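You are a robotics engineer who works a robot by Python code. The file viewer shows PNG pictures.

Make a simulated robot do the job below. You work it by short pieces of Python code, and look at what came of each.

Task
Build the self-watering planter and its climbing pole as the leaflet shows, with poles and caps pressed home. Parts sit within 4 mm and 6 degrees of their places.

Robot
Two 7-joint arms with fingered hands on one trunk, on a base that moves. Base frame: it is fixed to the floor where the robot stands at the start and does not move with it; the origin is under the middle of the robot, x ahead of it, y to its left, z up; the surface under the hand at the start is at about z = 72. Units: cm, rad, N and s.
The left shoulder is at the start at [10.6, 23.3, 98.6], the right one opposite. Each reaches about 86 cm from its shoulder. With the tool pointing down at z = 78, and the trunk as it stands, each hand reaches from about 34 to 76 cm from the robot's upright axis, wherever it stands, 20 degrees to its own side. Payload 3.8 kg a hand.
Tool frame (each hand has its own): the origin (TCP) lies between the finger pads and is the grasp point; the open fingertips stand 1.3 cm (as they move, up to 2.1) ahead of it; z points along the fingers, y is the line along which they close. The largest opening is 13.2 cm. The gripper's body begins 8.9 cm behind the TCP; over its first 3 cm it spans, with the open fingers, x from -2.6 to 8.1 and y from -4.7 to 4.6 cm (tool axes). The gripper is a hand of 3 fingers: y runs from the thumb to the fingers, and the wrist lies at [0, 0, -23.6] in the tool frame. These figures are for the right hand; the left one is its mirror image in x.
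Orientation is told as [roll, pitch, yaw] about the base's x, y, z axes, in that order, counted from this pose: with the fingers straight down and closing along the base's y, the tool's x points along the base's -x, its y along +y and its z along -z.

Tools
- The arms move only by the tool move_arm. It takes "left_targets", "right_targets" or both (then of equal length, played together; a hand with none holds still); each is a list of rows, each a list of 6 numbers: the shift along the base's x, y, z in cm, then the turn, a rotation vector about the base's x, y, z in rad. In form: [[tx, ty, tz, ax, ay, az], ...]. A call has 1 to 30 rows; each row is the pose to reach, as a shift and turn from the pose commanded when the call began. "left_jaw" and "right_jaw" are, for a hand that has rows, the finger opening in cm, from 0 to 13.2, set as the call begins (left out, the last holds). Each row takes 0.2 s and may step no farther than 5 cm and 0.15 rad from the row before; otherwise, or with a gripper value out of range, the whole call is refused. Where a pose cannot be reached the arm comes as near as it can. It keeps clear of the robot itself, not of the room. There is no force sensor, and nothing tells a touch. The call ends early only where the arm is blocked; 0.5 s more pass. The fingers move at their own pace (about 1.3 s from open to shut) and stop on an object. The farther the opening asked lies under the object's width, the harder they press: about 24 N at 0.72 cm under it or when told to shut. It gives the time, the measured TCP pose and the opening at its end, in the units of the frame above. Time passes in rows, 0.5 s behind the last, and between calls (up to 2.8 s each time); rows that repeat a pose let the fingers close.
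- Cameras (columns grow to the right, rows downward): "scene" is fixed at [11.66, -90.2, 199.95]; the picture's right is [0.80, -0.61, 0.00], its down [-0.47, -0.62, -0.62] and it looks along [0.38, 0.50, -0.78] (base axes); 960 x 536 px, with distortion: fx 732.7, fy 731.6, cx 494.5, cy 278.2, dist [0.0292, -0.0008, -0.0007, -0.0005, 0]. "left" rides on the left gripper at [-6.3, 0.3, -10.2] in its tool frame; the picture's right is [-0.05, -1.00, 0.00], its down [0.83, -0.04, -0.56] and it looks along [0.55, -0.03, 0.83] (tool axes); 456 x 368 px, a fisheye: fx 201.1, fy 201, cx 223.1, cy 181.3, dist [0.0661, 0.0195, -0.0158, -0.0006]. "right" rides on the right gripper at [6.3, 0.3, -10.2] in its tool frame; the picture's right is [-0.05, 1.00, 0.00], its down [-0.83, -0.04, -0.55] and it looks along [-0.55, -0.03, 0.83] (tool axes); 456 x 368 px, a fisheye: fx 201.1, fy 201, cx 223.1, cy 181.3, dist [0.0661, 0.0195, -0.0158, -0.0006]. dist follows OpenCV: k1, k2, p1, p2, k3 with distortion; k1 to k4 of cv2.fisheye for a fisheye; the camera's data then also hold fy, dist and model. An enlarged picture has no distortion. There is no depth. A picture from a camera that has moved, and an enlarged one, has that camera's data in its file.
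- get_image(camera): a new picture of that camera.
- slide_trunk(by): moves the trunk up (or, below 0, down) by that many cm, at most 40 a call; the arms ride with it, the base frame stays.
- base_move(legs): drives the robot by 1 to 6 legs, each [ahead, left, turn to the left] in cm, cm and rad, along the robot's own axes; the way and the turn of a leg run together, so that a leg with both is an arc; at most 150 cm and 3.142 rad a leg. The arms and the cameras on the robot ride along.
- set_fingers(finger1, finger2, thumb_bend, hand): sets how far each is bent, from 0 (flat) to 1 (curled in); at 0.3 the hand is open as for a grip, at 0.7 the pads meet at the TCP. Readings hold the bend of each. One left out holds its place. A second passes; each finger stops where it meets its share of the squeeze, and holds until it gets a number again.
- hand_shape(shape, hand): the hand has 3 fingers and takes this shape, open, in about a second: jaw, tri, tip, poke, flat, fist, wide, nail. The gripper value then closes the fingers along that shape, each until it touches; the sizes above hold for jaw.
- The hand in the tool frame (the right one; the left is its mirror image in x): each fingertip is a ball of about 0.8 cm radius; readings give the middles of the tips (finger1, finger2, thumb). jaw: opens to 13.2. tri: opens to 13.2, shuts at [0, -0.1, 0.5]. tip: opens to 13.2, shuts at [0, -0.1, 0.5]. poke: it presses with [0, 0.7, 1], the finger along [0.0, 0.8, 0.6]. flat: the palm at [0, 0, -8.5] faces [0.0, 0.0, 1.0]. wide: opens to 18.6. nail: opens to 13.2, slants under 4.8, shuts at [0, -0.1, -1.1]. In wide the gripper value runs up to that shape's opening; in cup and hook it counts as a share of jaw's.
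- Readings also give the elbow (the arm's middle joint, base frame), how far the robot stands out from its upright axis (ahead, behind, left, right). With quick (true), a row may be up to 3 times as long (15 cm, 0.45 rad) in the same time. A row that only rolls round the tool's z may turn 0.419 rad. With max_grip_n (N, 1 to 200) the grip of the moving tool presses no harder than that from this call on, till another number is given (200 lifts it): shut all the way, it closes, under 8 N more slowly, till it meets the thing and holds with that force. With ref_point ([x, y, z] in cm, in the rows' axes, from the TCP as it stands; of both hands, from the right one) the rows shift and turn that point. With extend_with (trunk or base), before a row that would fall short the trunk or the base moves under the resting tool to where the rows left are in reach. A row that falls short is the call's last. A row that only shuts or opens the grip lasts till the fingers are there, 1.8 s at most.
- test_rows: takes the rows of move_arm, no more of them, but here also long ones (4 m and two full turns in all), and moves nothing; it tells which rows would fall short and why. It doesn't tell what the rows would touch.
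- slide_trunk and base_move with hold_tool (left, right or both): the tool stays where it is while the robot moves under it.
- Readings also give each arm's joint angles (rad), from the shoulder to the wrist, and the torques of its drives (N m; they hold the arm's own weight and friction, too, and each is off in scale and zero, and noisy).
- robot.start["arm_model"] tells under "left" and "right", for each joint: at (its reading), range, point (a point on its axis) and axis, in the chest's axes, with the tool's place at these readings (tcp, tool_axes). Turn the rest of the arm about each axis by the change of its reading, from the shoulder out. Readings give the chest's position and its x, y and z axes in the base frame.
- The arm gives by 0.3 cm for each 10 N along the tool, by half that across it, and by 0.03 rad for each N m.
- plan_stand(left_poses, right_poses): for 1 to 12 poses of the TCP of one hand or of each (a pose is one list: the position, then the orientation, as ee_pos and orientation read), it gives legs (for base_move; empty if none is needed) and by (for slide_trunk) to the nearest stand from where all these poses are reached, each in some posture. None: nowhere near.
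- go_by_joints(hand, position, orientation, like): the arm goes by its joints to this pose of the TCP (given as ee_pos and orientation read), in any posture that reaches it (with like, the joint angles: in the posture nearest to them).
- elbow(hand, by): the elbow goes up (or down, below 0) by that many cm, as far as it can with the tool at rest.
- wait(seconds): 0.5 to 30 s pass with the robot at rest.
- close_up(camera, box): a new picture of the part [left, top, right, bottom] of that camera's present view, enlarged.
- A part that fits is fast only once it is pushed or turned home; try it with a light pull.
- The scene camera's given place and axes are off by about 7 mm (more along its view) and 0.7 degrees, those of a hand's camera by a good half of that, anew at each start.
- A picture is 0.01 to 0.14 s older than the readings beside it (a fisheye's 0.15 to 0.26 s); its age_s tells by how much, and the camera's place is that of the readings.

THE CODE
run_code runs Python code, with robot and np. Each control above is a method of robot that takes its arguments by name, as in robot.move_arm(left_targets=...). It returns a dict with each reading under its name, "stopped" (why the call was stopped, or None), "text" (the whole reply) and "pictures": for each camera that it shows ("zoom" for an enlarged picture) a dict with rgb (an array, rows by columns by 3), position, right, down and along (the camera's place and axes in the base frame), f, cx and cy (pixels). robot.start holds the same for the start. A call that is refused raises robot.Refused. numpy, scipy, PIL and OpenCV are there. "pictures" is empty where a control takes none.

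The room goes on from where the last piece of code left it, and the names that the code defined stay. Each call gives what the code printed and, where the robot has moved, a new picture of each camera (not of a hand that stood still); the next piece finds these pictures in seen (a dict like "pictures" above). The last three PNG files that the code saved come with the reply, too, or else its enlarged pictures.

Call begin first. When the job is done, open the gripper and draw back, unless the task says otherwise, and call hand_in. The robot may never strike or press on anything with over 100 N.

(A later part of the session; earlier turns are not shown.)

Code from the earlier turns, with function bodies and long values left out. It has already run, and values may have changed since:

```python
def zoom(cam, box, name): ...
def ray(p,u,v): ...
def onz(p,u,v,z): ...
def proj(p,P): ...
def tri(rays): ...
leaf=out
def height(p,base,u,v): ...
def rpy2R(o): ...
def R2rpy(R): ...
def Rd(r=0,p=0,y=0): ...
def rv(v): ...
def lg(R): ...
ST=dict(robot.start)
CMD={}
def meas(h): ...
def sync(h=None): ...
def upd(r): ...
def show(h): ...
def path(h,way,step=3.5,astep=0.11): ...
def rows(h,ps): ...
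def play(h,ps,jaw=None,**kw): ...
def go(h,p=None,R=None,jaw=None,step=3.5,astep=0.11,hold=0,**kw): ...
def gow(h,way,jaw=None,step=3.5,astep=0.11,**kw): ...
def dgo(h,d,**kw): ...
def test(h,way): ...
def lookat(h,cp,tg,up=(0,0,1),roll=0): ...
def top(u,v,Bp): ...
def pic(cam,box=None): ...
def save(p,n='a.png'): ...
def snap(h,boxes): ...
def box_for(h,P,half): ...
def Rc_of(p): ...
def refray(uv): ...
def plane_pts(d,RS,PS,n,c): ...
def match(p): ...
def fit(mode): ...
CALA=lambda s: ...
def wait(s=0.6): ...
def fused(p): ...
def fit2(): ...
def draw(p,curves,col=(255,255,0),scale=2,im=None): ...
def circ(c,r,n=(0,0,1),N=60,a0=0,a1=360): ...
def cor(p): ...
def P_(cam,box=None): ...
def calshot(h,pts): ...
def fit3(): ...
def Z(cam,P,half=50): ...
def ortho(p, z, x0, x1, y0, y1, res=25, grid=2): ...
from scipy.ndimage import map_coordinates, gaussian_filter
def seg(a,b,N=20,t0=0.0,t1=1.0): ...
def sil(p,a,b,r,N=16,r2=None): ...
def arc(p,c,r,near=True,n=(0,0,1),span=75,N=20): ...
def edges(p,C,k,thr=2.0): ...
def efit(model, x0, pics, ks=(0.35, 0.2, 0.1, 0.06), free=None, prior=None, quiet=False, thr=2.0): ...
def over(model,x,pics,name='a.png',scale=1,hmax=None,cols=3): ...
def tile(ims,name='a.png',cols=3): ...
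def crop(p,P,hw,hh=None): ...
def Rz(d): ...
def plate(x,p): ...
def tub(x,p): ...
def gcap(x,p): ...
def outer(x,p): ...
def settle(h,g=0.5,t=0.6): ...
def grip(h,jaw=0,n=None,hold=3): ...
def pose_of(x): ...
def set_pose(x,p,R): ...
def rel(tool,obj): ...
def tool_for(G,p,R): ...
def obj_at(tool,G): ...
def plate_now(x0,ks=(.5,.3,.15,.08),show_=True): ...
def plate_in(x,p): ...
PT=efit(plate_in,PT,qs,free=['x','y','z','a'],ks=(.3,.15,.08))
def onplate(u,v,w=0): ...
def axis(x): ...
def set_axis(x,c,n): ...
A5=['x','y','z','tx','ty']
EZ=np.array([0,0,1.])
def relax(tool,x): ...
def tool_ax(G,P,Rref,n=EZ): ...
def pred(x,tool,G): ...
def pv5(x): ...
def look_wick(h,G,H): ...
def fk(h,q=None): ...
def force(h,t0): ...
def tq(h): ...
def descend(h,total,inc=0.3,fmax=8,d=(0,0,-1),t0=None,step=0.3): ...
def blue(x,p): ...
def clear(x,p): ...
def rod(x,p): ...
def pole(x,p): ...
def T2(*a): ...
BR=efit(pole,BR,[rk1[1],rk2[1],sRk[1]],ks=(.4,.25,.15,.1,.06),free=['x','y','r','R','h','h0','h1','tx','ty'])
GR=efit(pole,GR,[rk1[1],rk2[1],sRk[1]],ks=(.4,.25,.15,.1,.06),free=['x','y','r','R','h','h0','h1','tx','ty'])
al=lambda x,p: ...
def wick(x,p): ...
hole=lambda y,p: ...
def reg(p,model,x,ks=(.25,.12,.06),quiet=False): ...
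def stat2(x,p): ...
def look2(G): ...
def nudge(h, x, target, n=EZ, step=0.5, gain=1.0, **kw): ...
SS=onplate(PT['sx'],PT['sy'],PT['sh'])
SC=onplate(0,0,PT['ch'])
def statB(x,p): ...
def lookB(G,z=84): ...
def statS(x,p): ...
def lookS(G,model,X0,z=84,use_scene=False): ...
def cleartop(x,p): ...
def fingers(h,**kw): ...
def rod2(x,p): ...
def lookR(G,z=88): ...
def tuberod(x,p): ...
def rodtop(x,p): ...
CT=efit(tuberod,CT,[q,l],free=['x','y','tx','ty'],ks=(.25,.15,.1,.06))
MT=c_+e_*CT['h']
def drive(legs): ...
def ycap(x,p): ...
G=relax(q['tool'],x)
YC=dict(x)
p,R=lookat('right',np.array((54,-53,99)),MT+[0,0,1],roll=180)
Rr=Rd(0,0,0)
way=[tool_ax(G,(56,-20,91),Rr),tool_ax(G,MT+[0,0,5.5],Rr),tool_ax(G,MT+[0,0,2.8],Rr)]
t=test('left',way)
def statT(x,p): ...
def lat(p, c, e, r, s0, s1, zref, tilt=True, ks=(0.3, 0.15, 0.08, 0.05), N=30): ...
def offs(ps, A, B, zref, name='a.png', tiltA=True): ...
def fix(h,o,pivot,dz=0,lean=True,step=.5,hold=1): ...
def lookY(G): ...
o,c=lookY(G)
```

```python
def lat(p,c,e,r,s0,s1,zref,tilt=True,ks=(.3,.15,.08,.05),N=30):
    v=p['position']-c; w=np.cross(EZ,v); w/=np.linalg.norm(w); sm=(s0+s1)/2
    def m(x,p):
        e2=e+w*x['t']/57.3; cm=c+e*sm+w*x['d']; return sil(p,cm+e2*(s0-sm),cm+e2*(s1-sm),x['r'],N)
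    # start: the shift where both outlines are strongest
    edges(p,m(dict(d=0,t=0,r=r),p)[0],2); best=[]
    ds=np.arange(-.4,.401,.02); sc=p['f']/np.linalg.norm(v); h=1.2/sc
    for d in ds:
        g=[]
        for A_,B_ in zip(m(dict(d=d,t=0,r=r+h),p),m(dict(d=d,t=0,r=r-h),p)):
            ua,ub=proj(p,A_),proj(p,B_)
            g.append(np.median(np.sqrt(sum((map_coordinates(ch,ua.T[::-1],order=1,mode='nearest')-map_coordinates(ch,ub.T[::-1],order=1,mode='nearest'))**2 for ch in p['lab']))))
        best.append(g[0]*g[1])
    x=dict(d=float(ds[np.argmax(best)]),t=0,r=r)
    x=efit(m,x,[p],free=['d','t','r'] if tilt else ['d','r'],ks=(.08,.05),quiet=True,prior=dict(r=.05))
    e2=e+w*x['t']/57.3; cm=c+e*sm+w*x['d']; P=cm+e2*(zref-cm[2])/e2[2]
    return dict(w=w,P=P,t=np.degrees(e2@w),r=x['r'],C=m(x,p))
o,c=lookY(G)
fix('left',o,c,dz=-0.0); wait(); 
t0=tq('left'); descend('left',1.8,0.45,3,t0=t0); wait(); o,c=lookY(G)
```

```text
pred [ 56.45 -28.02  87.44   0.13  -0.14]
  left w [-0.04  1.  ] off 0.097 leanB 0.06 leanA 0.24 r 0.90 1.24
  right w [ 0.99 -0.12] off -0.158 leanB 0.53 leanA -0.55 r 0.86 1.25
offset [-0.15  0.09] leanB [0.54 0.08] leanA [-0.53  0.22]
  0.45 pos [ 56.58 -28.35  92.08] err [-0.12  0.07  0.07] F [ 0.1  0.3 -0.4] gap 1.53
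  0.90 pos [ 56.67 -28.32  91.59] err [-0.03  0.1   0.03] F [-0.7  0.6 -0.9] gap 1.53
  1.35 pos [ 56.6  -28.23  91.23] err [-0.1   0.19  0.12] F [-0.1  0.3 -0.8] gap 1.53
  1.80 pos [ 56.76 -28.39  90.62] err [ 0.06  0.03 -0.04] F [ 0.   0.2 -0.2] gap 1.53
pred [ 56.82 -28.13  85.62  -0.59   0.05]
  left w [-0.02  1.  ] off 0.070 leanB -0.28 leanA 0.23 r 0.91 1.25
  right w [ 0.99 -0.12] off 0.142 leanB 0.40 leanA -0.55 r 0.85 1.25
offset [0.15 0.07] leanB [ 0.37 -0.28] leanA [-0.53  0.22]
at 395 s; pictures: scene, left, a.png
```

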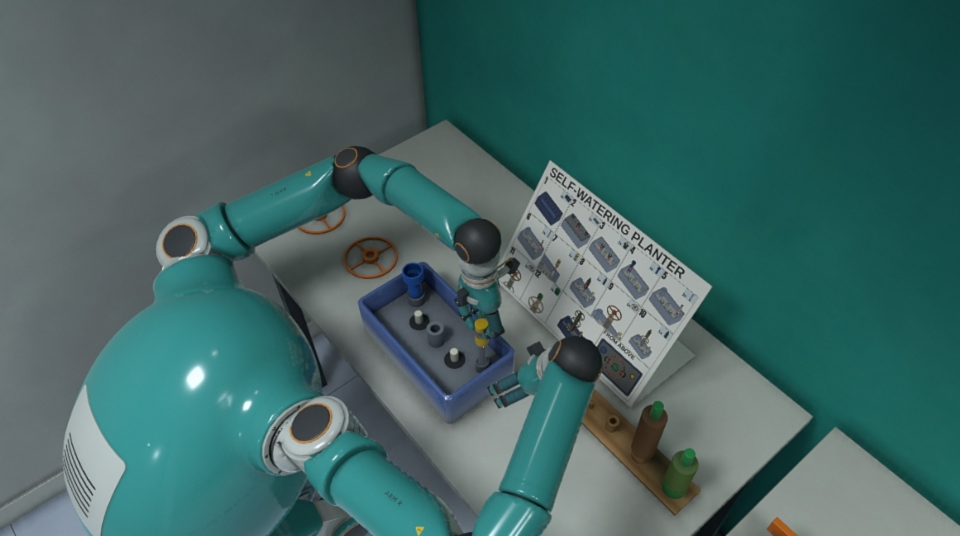

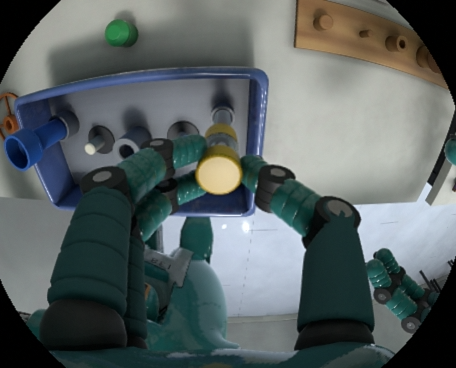

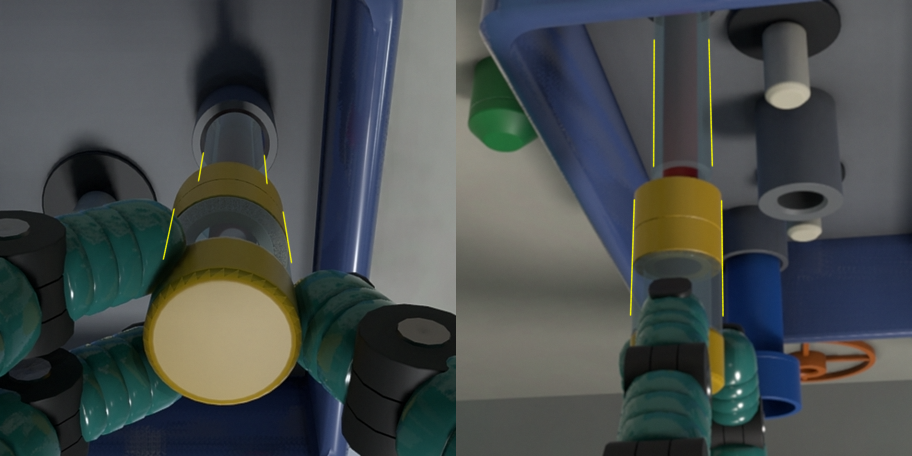

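```python
dgo('left',(-0.13,-0.06,-0.15),hold=1); wait(); o,c=lookY(G)
if np.linalg.norm(o[0])>0.06: dgo('left',(-0.7*o[0][0],-0.7*o[0][1],-0.05),hold=1)
t0=tq('left'); hit=descend('left',1.6,0.2,6,t0=t0); wait(); o,c=lookY(G)
```

```text
pred [ 56.59 -28.08  85.48  -0.54   0.05]
  left w [-0.03  1.  ] off 0.001 leanB 0.21 leanA 0.23 r 0.91 1.23
  right w [ 0.99 -0.12] off -0.078 leanB 0.49 leanA -0.55 r 0.86 1.26
offset [-0.08 -0.  ] leanB [0.52 0.22] leanA [-0.53  0.22]
  0.20 pos [ 56.59 -28.39  90.23] err [-0.03  0.09 -0.03] F [ 0.3 -0.1 -0.9] gap 1.41
  0.40 pos [ 56.6  -28.32  90.22] err [-0.02  0.16  0.16] F [ 0.3 -0.   1.1] gap 1.41
  0.60 pos [ 56.58 -28.38  89.77] err [-0.04  0.1  -0.09] F [ 0.3  0.2 -0.4] gap 1.41
  0.80 pos [ 56.6  -28.33  89.85] err [-0.02  0.15  0.19] F [-0.2 -0.2  0.9] gap 1.41
  1.00 pos [ 56.53 -28.36  89.63] err [-0.09  0.12  0.17] F [ 0.2 -0.1 -0.8] gap 1.39
  1.20 pos [ 56.59 -28.37  89.29] err [-0.03  0.11  0.03] F [ 0.3  0.2 -0.4] gap 1.44
  1.40 pos [ 56.52 -28.34  89.17] err [-0.1   0.14  0.11] F [-0.   0.1  1. ] gap 1.44
  1.60 pos [ 56.64 -28.43  89.  ] err [0.02 0.05 0.14] F [ 0.6  0.2 -0.1] gap 1.44
pred [ 56.69 -28.23  83.94  -0.59   0.06]
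  left w [-0.  1.] off -0.014 leanB 0.91 leanA 0.22 r 0.92 1.25
  right w [ 0.99 -0.12] off -0.004 leanB 1.08 leanA -0.55 r 0.85 1.24
offset [-0.01 -0.01] leanB [1.19 0.91] leanA [-0.53  0.22]
at 402 s; pictures: scene, left, a.png
```

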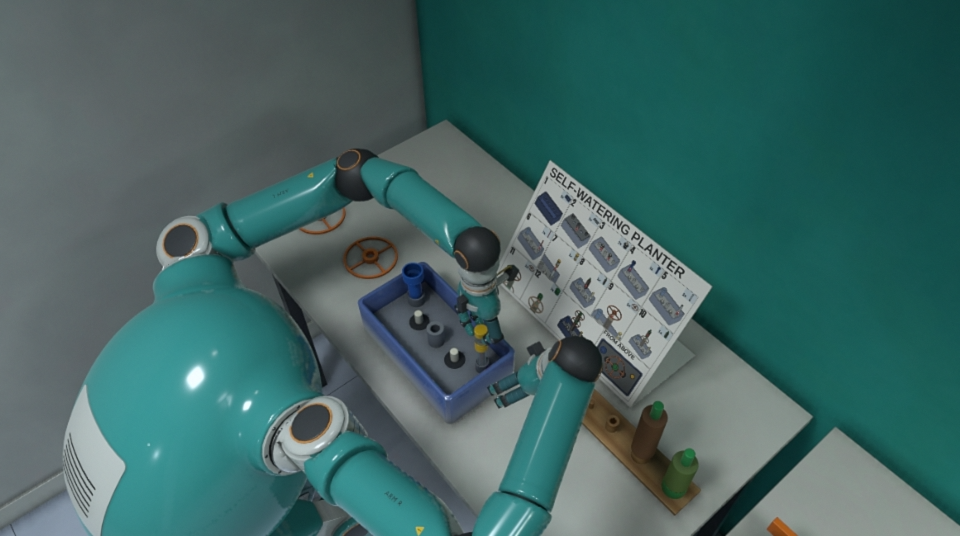

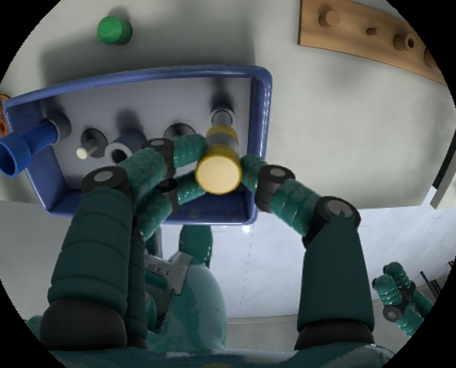

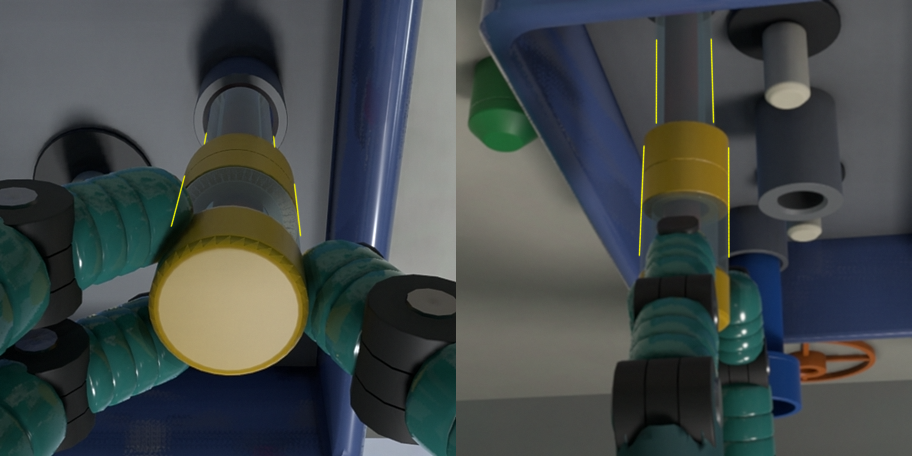

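```python
go('left',jaw=0,max_grip_n=24)
hit=descend('left',1.2,0.15,16,t0=t0); wait(); o,c=lookY(G)
```

```text
0.15 pos [ 56.53 -28.31  88.76] err [-0.09  0.17  0.05] F [1.  0.1 1. ] gap 1.52
  0.30 pos [ 56.5  -28.31  88.74] err [-0.12  0.17  0.18] F [0.7 0.3 3.8] gap 1.52
  0.45 pos [ 56.48 -28.32  88.72] err [-0.14  0.16  0.31] F [0.7 0.2 6.3] gap 1.52
  0.60 pos [ 56.43 -28.35  88.74] err [-0.19  0.13  0.48] F [ 0.8  0.3 10.6] gap 1.53
  0.75 pos [ 56.41 -28.36  88.72] err [-0.21  0.12  0.61] F [ 1.   0.5 11.7] gap 1.54
  0.90 pos [ 56.48 -28.37  88.7 ] err [-0.14  0.11  0.74] F [ 0.3  0.4 14.5] gap 1.55
  1.05 pos [ 56.4  -28.43  88.67] err [-0.22  0.05  0.86] F [ 0.4  0.2 18.3] gap 1.58
pred [ 56.55 -28.3   83.61  -0.86   0.3 ]
  left w [-0.  1.] off -0.060 leanB 0.27 leanA 0.22 r 0.92 1.25
  right w [ 0.99 -0.13] off -0.001 leanB -0.28 leanA -0.55 r 0.86 1.24
offset [-0.01 -0.06] leanB [-0.25  0.27] leanA [-0.53  0.22]
at 407 s; pictures: scene, a.png
```

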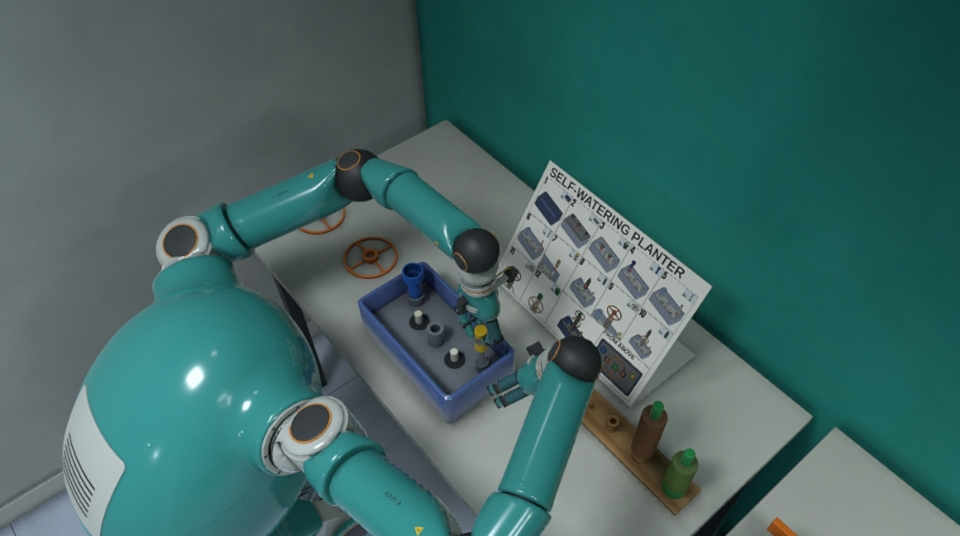

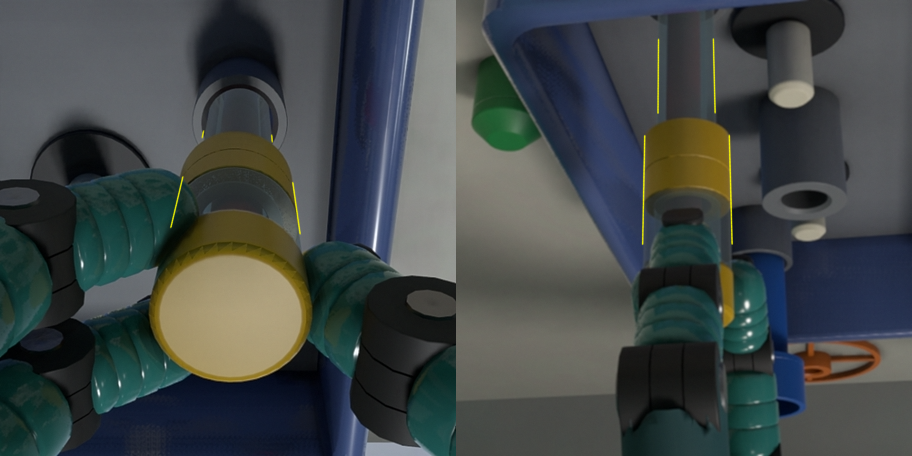

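```python
dgo('left',(0,0,0.8),step=.3,hold=1); t1=tq('left')
descend('left',2.0,0.4,8,d=(0,0,1),t0=t1); wait()
q=Z('left',MT+[0,0,-1],62); l=Z('right',MT+[0,0,0],40); s=Z('scene',MT+[0,0,0],45); tile([q,l,crop(s,MT,228)])
```

```text
0.40 pos [ 56.47 -28.44  89.05] err [-0.15  0.04  0.04] F [-0.1 -0.1 -3.7] gap 1.53
  0.80 pos [ 56.51 -28.43  89.5 ] err [-0.11  0.05  0.09] F [ 0.1 -0.4 -3.9] gap 1.53
  1.20 pos [ 56.53 -28.31  89.83] err [-0.09  0.17  0.02] F [ 0.5 -0.7 -3.6] gap 1.53
  1.60 pos [ 56.44 -28.37  90.19] err [-0.18  0.11 -0.02] F [ 0.5  0.3 -3.7] gap 1.53
  2.00 pos [ 56.51 -28.27  90.71] err [-0.11  0.21  0.1 ] F [ 0.1 -0.1 -3.5] gap 1.53
at 413 s; pictures: scene, left, a.png
```

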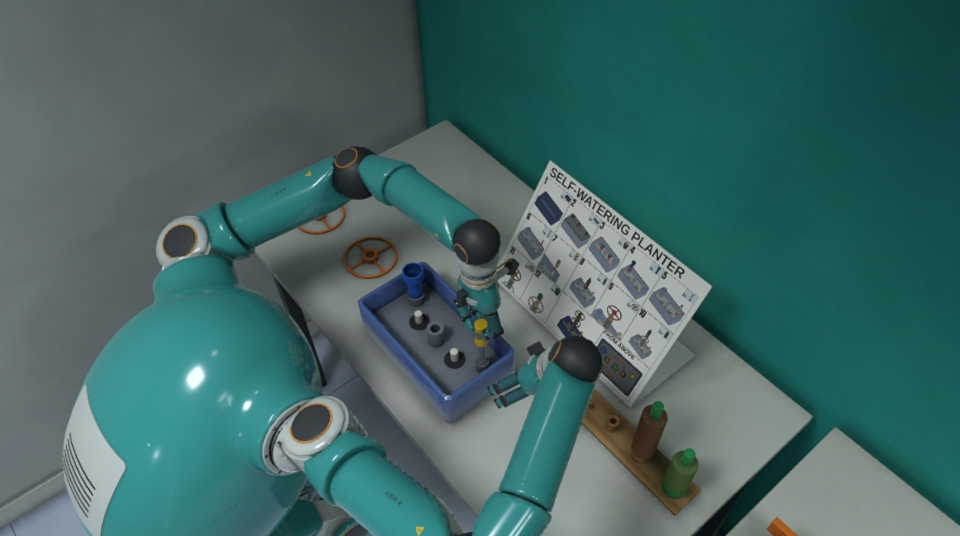

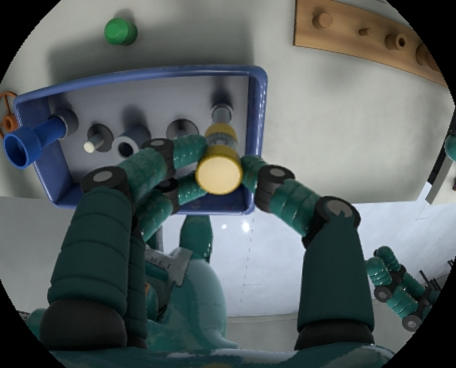

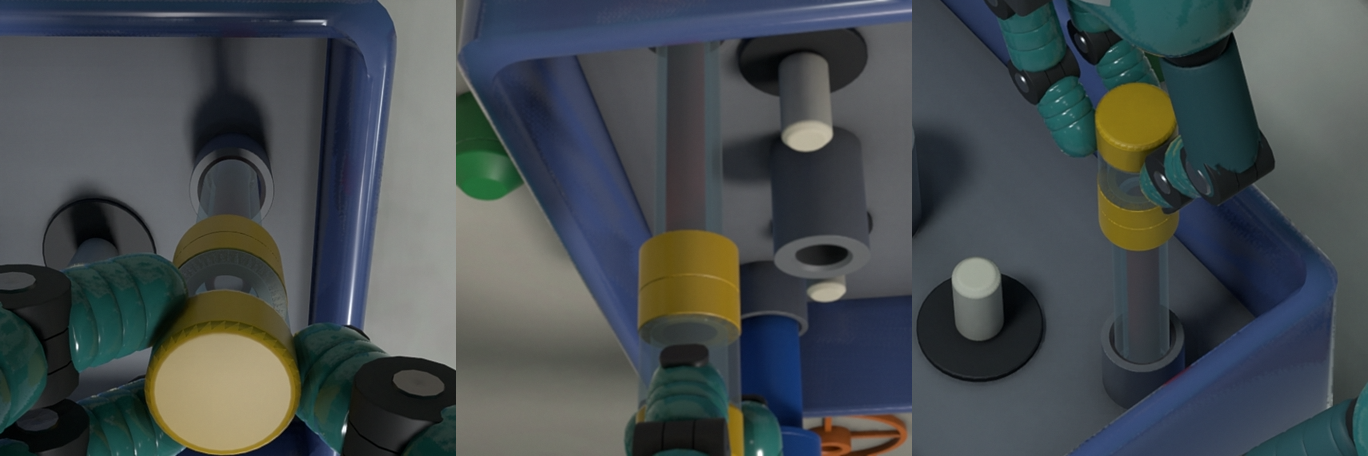

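```python
dgo('left',(0,0,-1.0),step=.4,hold=1); t0=tq('left')
descend('left',1.6,0.25,8,t0=t0)
dgo('left',(0,0,0.4),step=.3)
go('left',jaw=5,hold=3); dgo('left',(0,0,6),step=1.2); settle('left')
q=Z('left',MT+[0,0,0],50); l=Z('right',MT+[0,0,0],40); s=Z('scene',MT+[0,0,0],45)
x=efit(ycap,dict(YC,x=MT[0],y=MT[1],z=83.75,tx=0,ty=0),[q,l,s],free=A5,ks=(.3,.2,.1,.06))
tile([draw(p,ycap(x,p),scale=1) for p in (q,l,crop(s,MT,228))])
```

```text
0.25 pos [ 56.53 -28.4   89.51] err [-0.09  0.08  0.15] F [-0.3  0.2  0.1] gap 1.53
  0.50 pos [ 56.6  -28.43  89.11] err [-0.02  0.05 -0.  ] F [ 0.1  0.5 -0.7] gap 1.53
  0.75 pos [ 56.47 -28.39  88.9 ] err [-0.15  0.09  0.04] F [-0.4  0.3  0.1] gap 1.53
  1.00 pos [ 56.54 -28.42  88.8 ] err [-0.08  0.06  0.19] F [0.2 0.5 3. ] gap 1.56
  1.25 pos [ 56.52 -28.43  88.73] err [-0.1   0.05  0.37] F [0.  0.4 7.3] gap 1.57
  1.50 pos [ 56.62 -28.4   88.68] err [-0.    0.08  0.57] F [-0.6  0.5 13.7] gap 1.61
settle left [ 56.37 -28.45  94.6 ] [ 0.34 -1.11 -0.24] err [-0.26  0.02  0.09] [-0.15 -0.12 -0.32] gap 5.03
{'x': 56.644, 'y': -28.209, 'z': 84.043, 'tx': -0.002, 'ty': -0.099} n 364 med 0.021 in 0.77
at 422 s; pictures: scene, left, a.png
```

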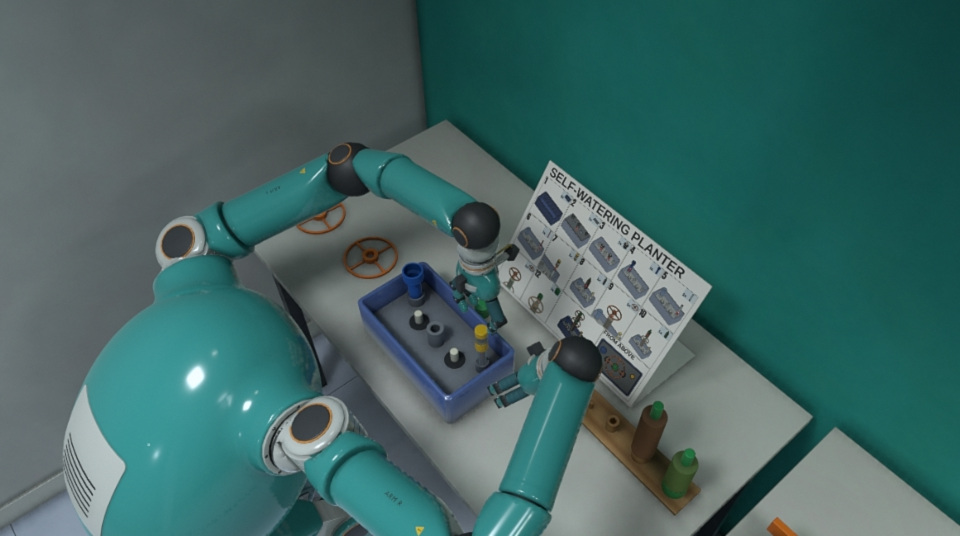

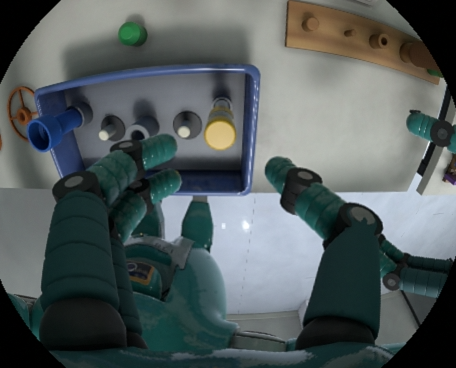

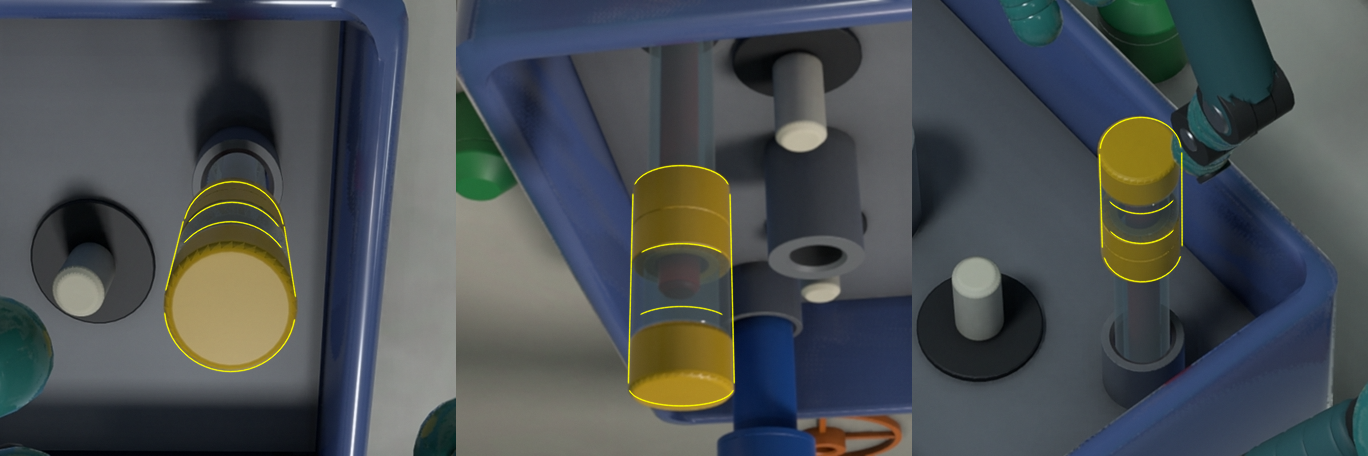

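```python
def trunk(by,**kw):
    upd(robot.slide_trunk(by=by,**kw)); wait(0.8)
    for h in ('left','right'): CMD[h]=P_(h)['tool']
    print('trunk',ST['trunk travel left (down, up)'],ST['chest position'],ST['chest axes'][0],CMD['left'][0],CMD['right'][0])
trunk(10)
p,R=lookat('left',np.array((74,-6,101)),SC+[0,0,2],roll=-100); t=test('left',[((62,-14,104),CMD['left'][1]),(p,R)]); print(p,np.degrees(R2rpy(R)),t[:200])
Rg=Rd(0,0,-80); pg=np.array([BR['x'],BR['y'],87.4])-Rg@[0,0.13,0]
print(test('right',[((58,-50,103),Rd(0,-10,0)),(pg+[0,0,13],Rg),(pg,Rg),(pg+[0,0,12],Rg),((52,-42,106),Rg),(SC+[0,0,25],Rd(0,0,-70)),(SC+[0,0,11],Rd(0,0,-70))])[:400])
print(test('right',[((58,-50,103),Rd(0,-10,0)),((GR['x'],GR['y'],95),Rg),((GR['x'],GR['y'],82.5),Rg),((GR['x']-5,GR['y']+5,95),Rg),((53,-35,111),Rg),(SC+[0,0,28],Rd(0,0,-70))])[:600])
save(np.zeros((8,8,3),np.uint8))
```

```text
trunk [-37.5, 10.6] [16.16, -12.16, 107.43] [0.8932, 0.0014, -0.4497] [ 56.5  -28.43 104.52] [ 55.08 -42.36 103.25]
[ 65.94 -11.01  93.75] [-53.15 -15.14 -29.72] every row is in reach
left fingertips at the last pose, as now bent (base frame): [[68.4, -10.5, 91.3], [66.4, -9.4, 90.7], [64.2, -12.7, 96.2]]
right hand would fall short: row 6, 7 (row 6: the arm would meet the other arm; short by 17.6 cm and 0.122 rad; the last pose is in reach with the trunk moved by 10.0 cm; with extend_with the robot looks for a place from which the rows are in reach)
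right fingertips at the last pose, as now bent (base frame): [[57.8, -14.7, 91.3], [58.6, -17.0, 91.3], [48.2, -19.5, 91.4]]
right hand would fall short: row 5, 6 (row 5: the arm would meet the other arm; short by 3.7 cm and 0.0 rad; no clear posture reaches the last pose from here; it does with the base 10.0 cm ahead and 0.0 to the left; it does with the tool turned by [0.175, -0.489, 0.0] rad about the base axes; with extend_with the robot looks for a place from which the rows are in reach)
right fingertips at the last pose, as now bent (base frame): [[57.8, -14.7, 108.3], [58.6, -17.0, 108.3], [48.2, -19.5, 108.4]]
at 425 s; pictures: scene, right, left, a.png
```

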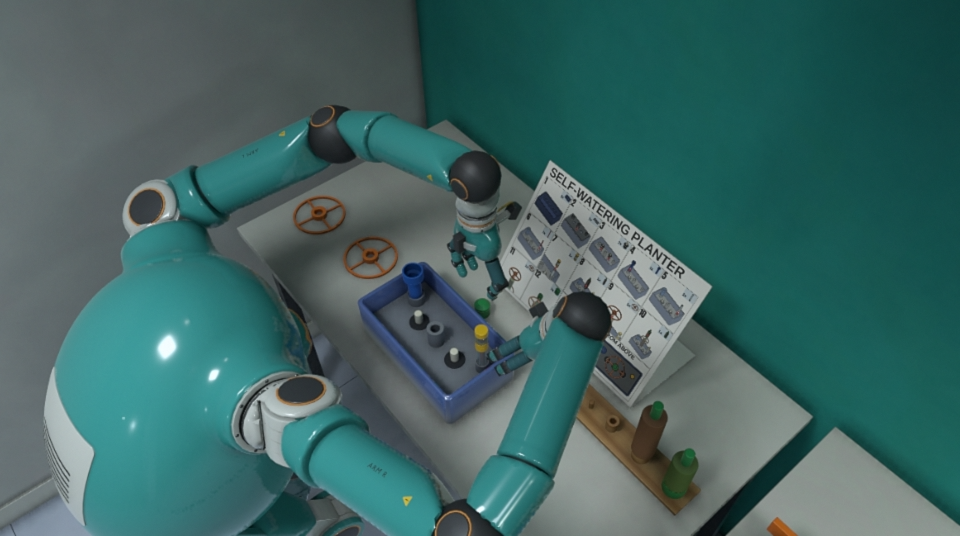

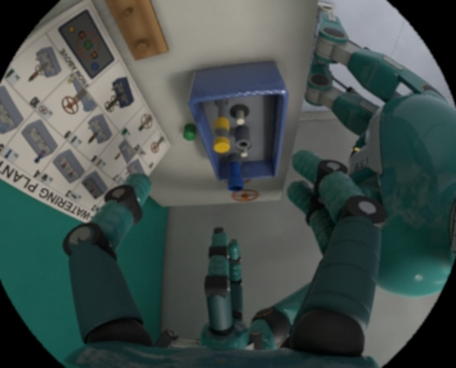

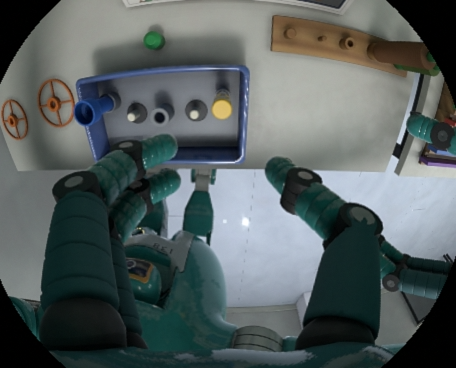

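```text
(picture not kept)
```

```python
p,R=lookat('left',np.array((77,-4,101)),SC+[0,0,2],roll=-100)
gow('left',[((62,-14,104),CMD['left'][1]),(p,R)],jaw=9); settle('left'); print(ST['left_elbow'])
way=[((58,-50,103),Rd(0,-10,0)),(pg+[0,0,13],Rg)]
t=test('right',way+[(pg,Rg),(pg+[0,0,12],Rg),((52,-42,106),Rg),(SC+[0,0,25],Rd(0,0,-70)),(SC+[0,0,11],Rd(0,0,-70))]); print(t[:300]); assert 'every row' in t
gow('right',way,jaw=7); settle('right')
go('right',pg+[0,0,5],Rg,step=1.5); settle('right'); show('right')
q=Z('right',(BR['x'],BR['y'],87),70); l=Z('left',SC,38)
b=efit(pole,BR,[q],free=['x','y'],ks=(.2,.1,.06))
tile([draw(q,pole(b,q),scale=1),draw(l,plate_in(PT,l),scale=1)])
```

```text
settle left [68.7  -9.27 94.4 ] [-56.34 -13.22 -28.1 ] err [0.1  0.06 0.  ] [ 0.09 -0.13  0.25] gap 8.67
[49.83, 24.26, 101.98]
every row is in reach
right fingertips at the last pose, as now bent (base frame): [[57.8, -14.7, 91.3], [58.6, -17.0, 91.3], [48.2, -19.5, 91.4]]
settle right [ 69.71 -59.5  100.29] [  0.05   0.22 -79.76] err [-0.08 -0.2  -0.11] [ 0.22 -0.01  0.24] gap 7.01
settle right [ 69.77 -59.34  92.4 ] [  0.01   0.17 -80.2 ] err [-0.02 -0.04  0.  ] [ 0.17  0.02 -0.2 ] gap 7.01
right pos [ 69.85 -59.28  92.42] rpy [  0.     0.23 -80.16] err [0.07 0.04 0.02] [ 0.14  0.03 -0.06] gap 7.01 q [1.723, 1.421, -1.033, 1.155, 1.616, -1.726, -0.01]
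{'x': 69.904, 'y': -59.242} n 153 med 0.017 in 0.92
at 438 s; pictures: scene, right, left, a.png
```

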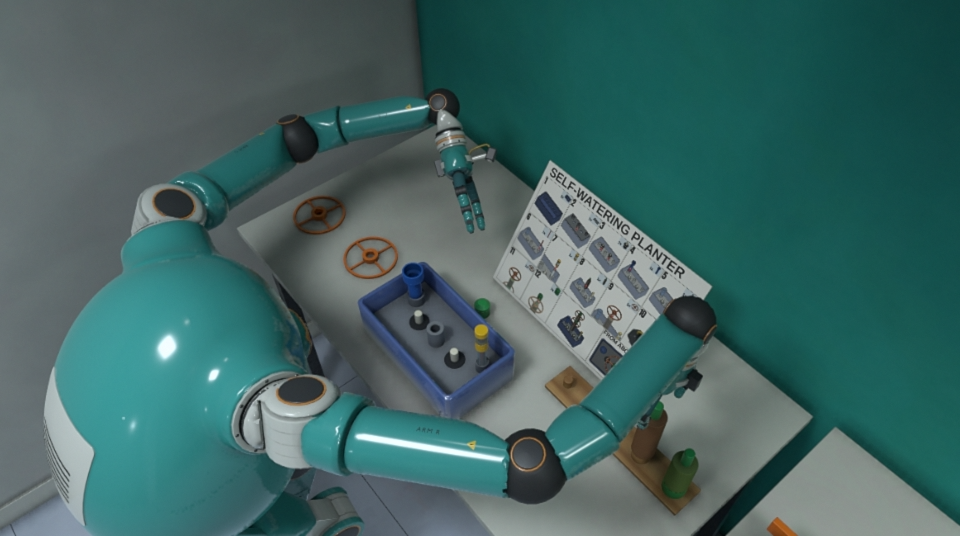

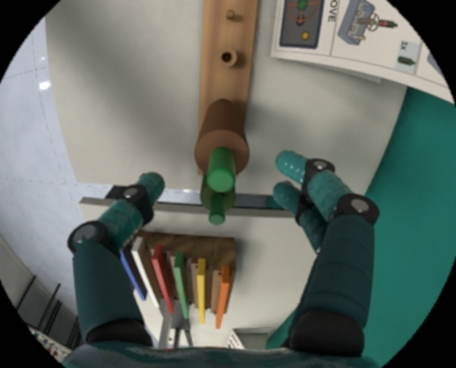

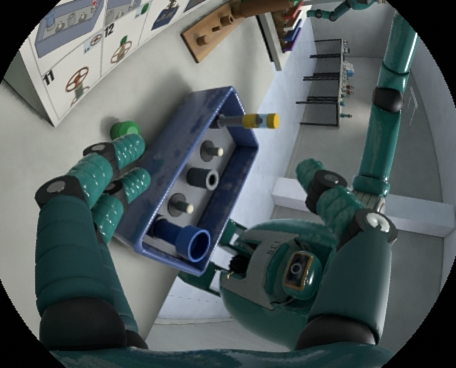

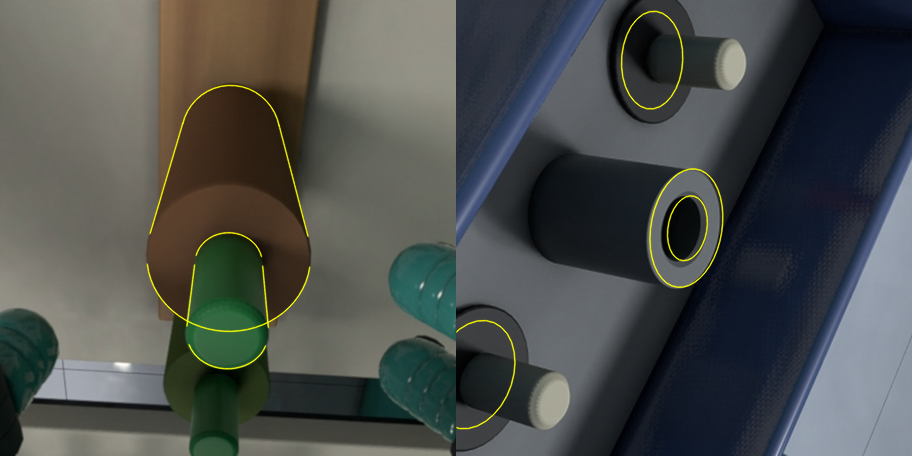

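```python
pg=np.array([69.91,-59.26,87.3])-Rg@[0,0.13,0]
go('right',pg,Rg,step=1); settle('right',g=.3)
grip('right',0,n=24)
t0=tq('right'); descend('right',3.0,1.0,12,d=(0,0,1),t0=t0,step=.4)
dgo('right',(0,0,4),step=0.7); c=settle('right')
P=(69.9,-59.3,86)
q=Z('right',(69.9,-59.3,94),85); s=Z('scene',P,70); l=Z('left',(69.9,-59.3,84),38)
x=efit(pole,dict(BR,z=80),[q],free=A5,ks=(.3,.2,.1,.06)); G=relax(q['tool'],x); print(G)
tile([draw(p,pole(x,p),scale=1) for p in (q,l,crop(s,P,228))])
```

```text
settle right [ 69.8  -59.29  87.21] [ -0.04   0.2  -80.19] err [ 0.02 -0.01 -0.09] [ 0.19  0.07 -0.19] gap 7.01
grip 3.45 [[1.22, 2.6, 0.49], [-1.22, 2.6, 0.49], [0.06, -2.48, 0.37]] [0.59, 0.59, 0.6]
  1.00 pos [ 69.79 -59.21  88.22] err [ 0.    0.07 -0.05] F [ 0.3 -0.3  0.4] gap 3.45
  2.00 pos [ 69.79 -59.24  89.3 ] err [0.   0.04 0.03] F [-0.3  0.1 -0. ] gap 3.45
  3.00 pos [ 69.87 -59.18  90.25] err [ 0.08  0.1  -0.02] F [-1.2 -0.7  1.7] gap 3.45
settle right [ 69.83 -59.25  94.18] [  0.14  -0.21 -80.19] err [ 0.04  0.03 -0.1 ] [-0.24 -0.19 -0.13] gap 3.49
{'x': 69.853, 'y': -59.32, 'z': 80.035, 'tx': 0.617, 'ty': 0.609} n 171 med 0.009 in 0.91
(array([-0.02, -0.02, 14.14]), array([ 0.  ,  0.01, -1.  ]))
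at 447 s; pictures: scene, right, a.png
```

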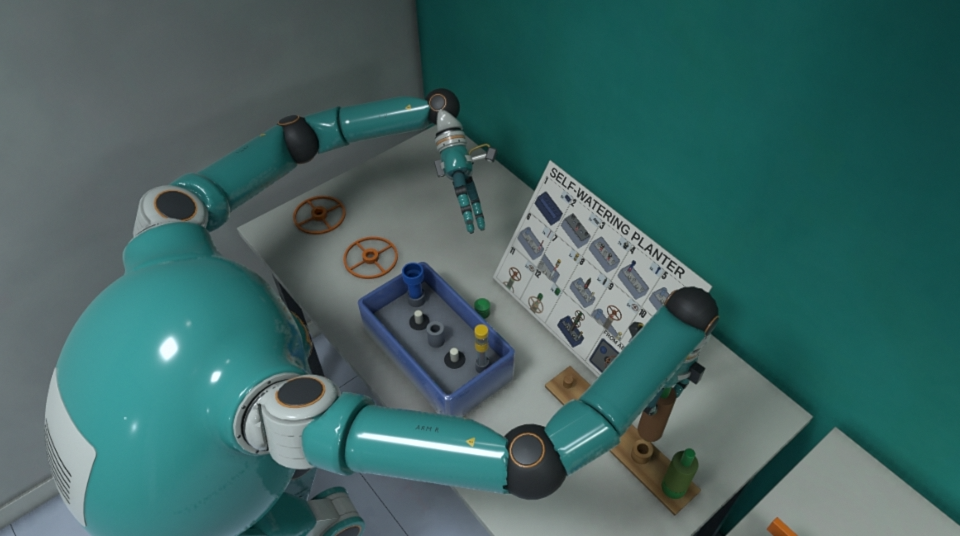

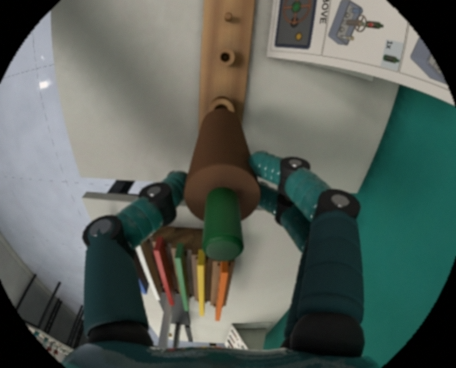

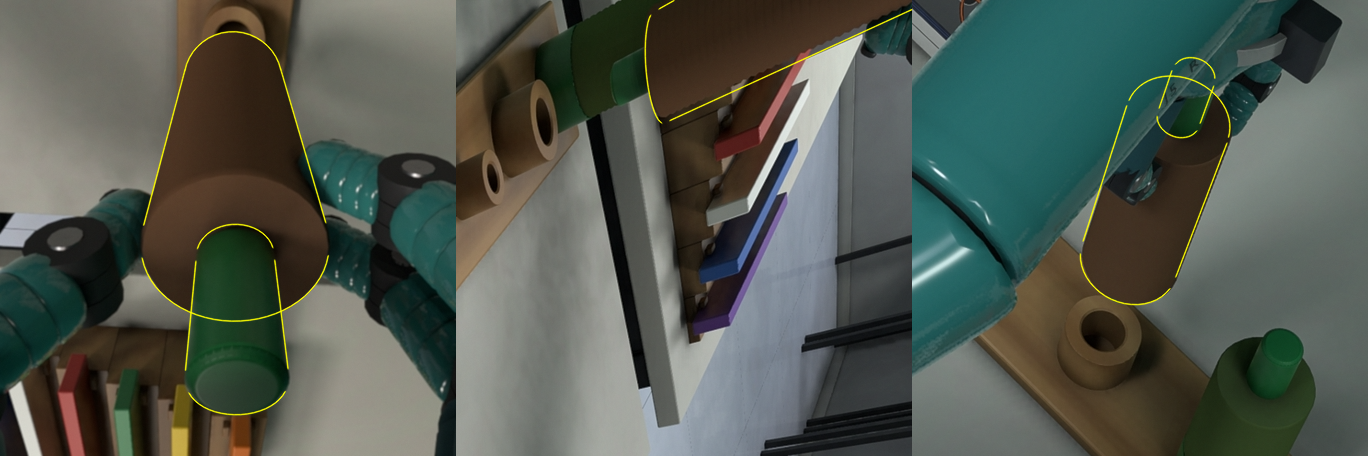

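```python
Rr=Rd(0,0,-70)
way=[tool_ax(G,(68,-57,88),Rg),tool_ax(G,(53,-42,92),Rg),tool_ax(G,(51,-24,92),Rr),tool_ax(G,SC+[0,0,9],Rr),tool_ax(G,SC+[0,0,2.5],Rr)]; t=test('right',way); print(t[:200]); assert 'every row' in t
gow('right',way[:4],step=2.2,astep=.08); settle('right'); go('right',*way[4],step=1.2); settle('right'); show('right')
def statC(x,p):
    d=np.array([x[k]-PT[k] for k in 'xyz']); c=SC+d
    return [arc(p,c,x['cr'],True,span=130,N=50)]+sil(p,c-[0,0,3.5],c-[0,0,.2],x['cr'],20)
def poleb(x,p):
    c,e=axis(x); Cs=pole(x,p)
    if p['cam']=='left': Cs=Cs[:3]+sil(p,c+e*(x['s0']+.25),c+e*(x['s0']+1.1),x['r'],8)+[arc(p,c+e*(x['s0']+.08),x['r']-.04,True,e)]
    return Cs
BR.update(s0=0.15)
def lookP(G,free=A5):
    q=Z('right',SC+[0,0,13],85); l=Z('left',SC+[0,0,4],62); s=Z('scene',SC+[0,0,6],55); s=crop(s,SC+[0,0,5],228)
    for p in (q,l,s): reg(p,statC,PT)
    x0=pred(BR,q['tool'],G); print('pred',pv5(x0))
    x=efit(poleb,x0,[q,l],free=free,ks=(.3,.2,.1,.06))
    tile([draw(p,poleb(x,p)+statC(PT,p),scale=1) for p in (q,l,s)]); return x,q,l,s
x,q,l,s=lookP(G,A5+['s0']); print(SC)
```

```text
every row is in reach
right fingertips at the last pose, as now bent (base frame): [[55.2, -15.6, 97.2], [56.0, -17.9, 97.2], [50.7, -18.6, 97.2]]
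settle right [ 53.08 -17.79 104.28] [  0.96   0.21 -69.65] err [ 0.04 -0.07  0.18] [-0.03 -0.13  0.35] gap 3.47
settle right [ 52.89 -17.66  97.76] [  0.88   0.19 -70.16] err [-0.15  0.06  0.16] [-0.08 -0.06 -0.16] gap 3.47
right pos [ 52.93 -17.66  97.77] rpy [  0.86   0.23 -70.13] err [-0.03  0.03  0.09] [-0.01  0.   -0.05] gap 3.47 q [2.194, 0.962, -1.189, 1.995, 1.899, -1.669, 1.213]
reg right [-0.13 -0.08 -0.65]
reg left [-0.01  0.04 -0.11]
reg scene [-0.08  0.11 -0.01]
pred [ 53.06 -17.57  83.62  -0.06   0.07]
{'x': 53.276, 'y': -17.612, 'z': 83.528, 'tx': -0.959, 'ty': -0.136, 's0': 0.096} n 234 med 0.020 in 0.75
[ 53.2  -17.61  80.96]
at 456 s; pictures: scene, right, a.png
```

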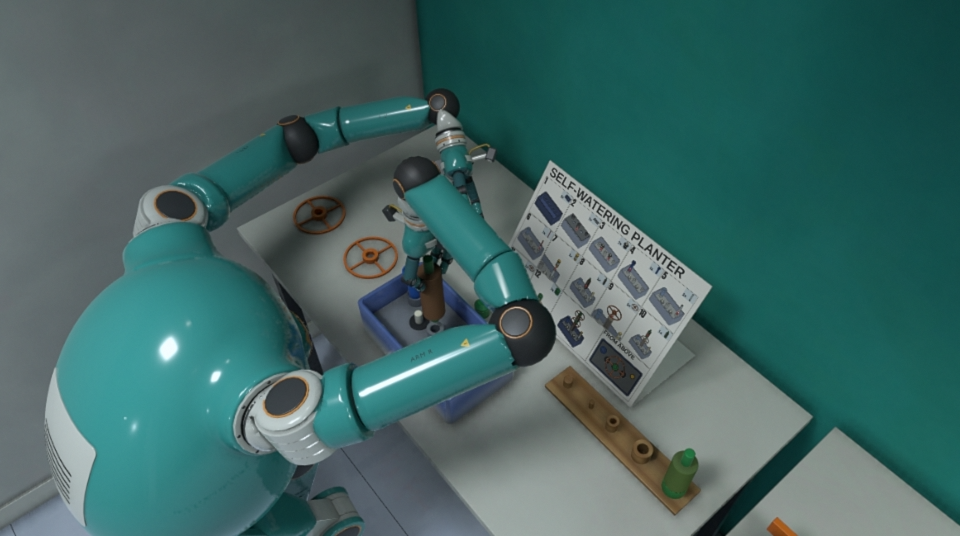

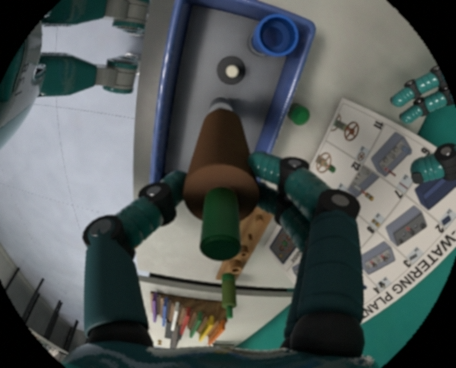

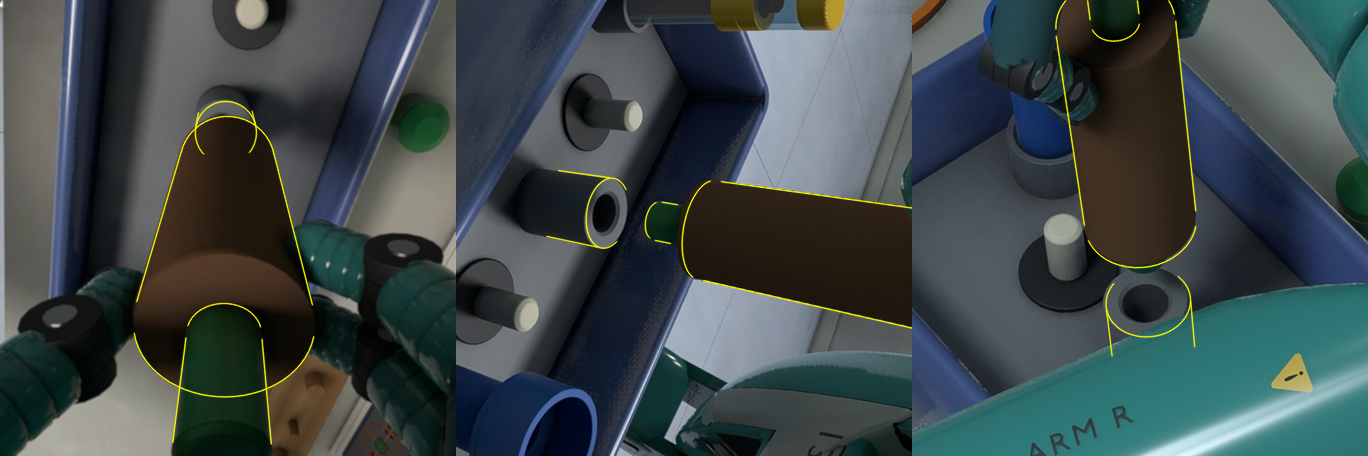

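```python
def lookP2(G,h='right',X=None):
    q=Z('right',SC+[0,0,6],62); l=Z('left',SC+[0,0,4],62)
    x0=pred(BR,q['tool'],G); print('pred',pv5(x0)); c,e=axis(x0); b=SC-[0,0,4.54]
    A=lambda p:(b,EZ,1.7,.4,2.6) if p['cam']=='right' else (b,EZ,1.7,1.2,4.3)
    B=lambda p:(c,e,2.18,3.3,12.5)
    return offs([q,l],A,B,81.0,tiltA=False),c,q,l
G=relax(q['tool'],x); o,c,q,l=lookP2(G)
piv=np.array([c[0],c[1],81.0])
fix('right',o,piv,dz=81.45-c[2]); wait(); o,c,q,l=lookP2(G)
```

```text
pred [ 53.27 -17.61  83.53  -0.96  -0.15]
  right w [-0.95 -0.31] off -0.256 leanB 0.79 leanA 0.00 r 1.69 2.21
  left w [-0.5   0.86] off -0.081 leanB 0.24 leanA 0.00 r 1.70 2.18
offset [0.25 0.05] leanB [-0.78 -0.17] leanA [0. 0.]
pred [ 53.16 -17.78  81.27  -0.04   0.2 ]
  right w [-0.96 -0.28] off 0.071 leanB -0.17 leanA 0.00 r 1.73 2.21
  left w [-0.5   0.86] off -0.140 leanB 0.16 leanA 0.00 r 1.70 2.18
offset [-0.02 -0.18] leanB [0.11 0.25] leanA [0. 0.]
at 458 s; pictures: scene, right, a.png
```

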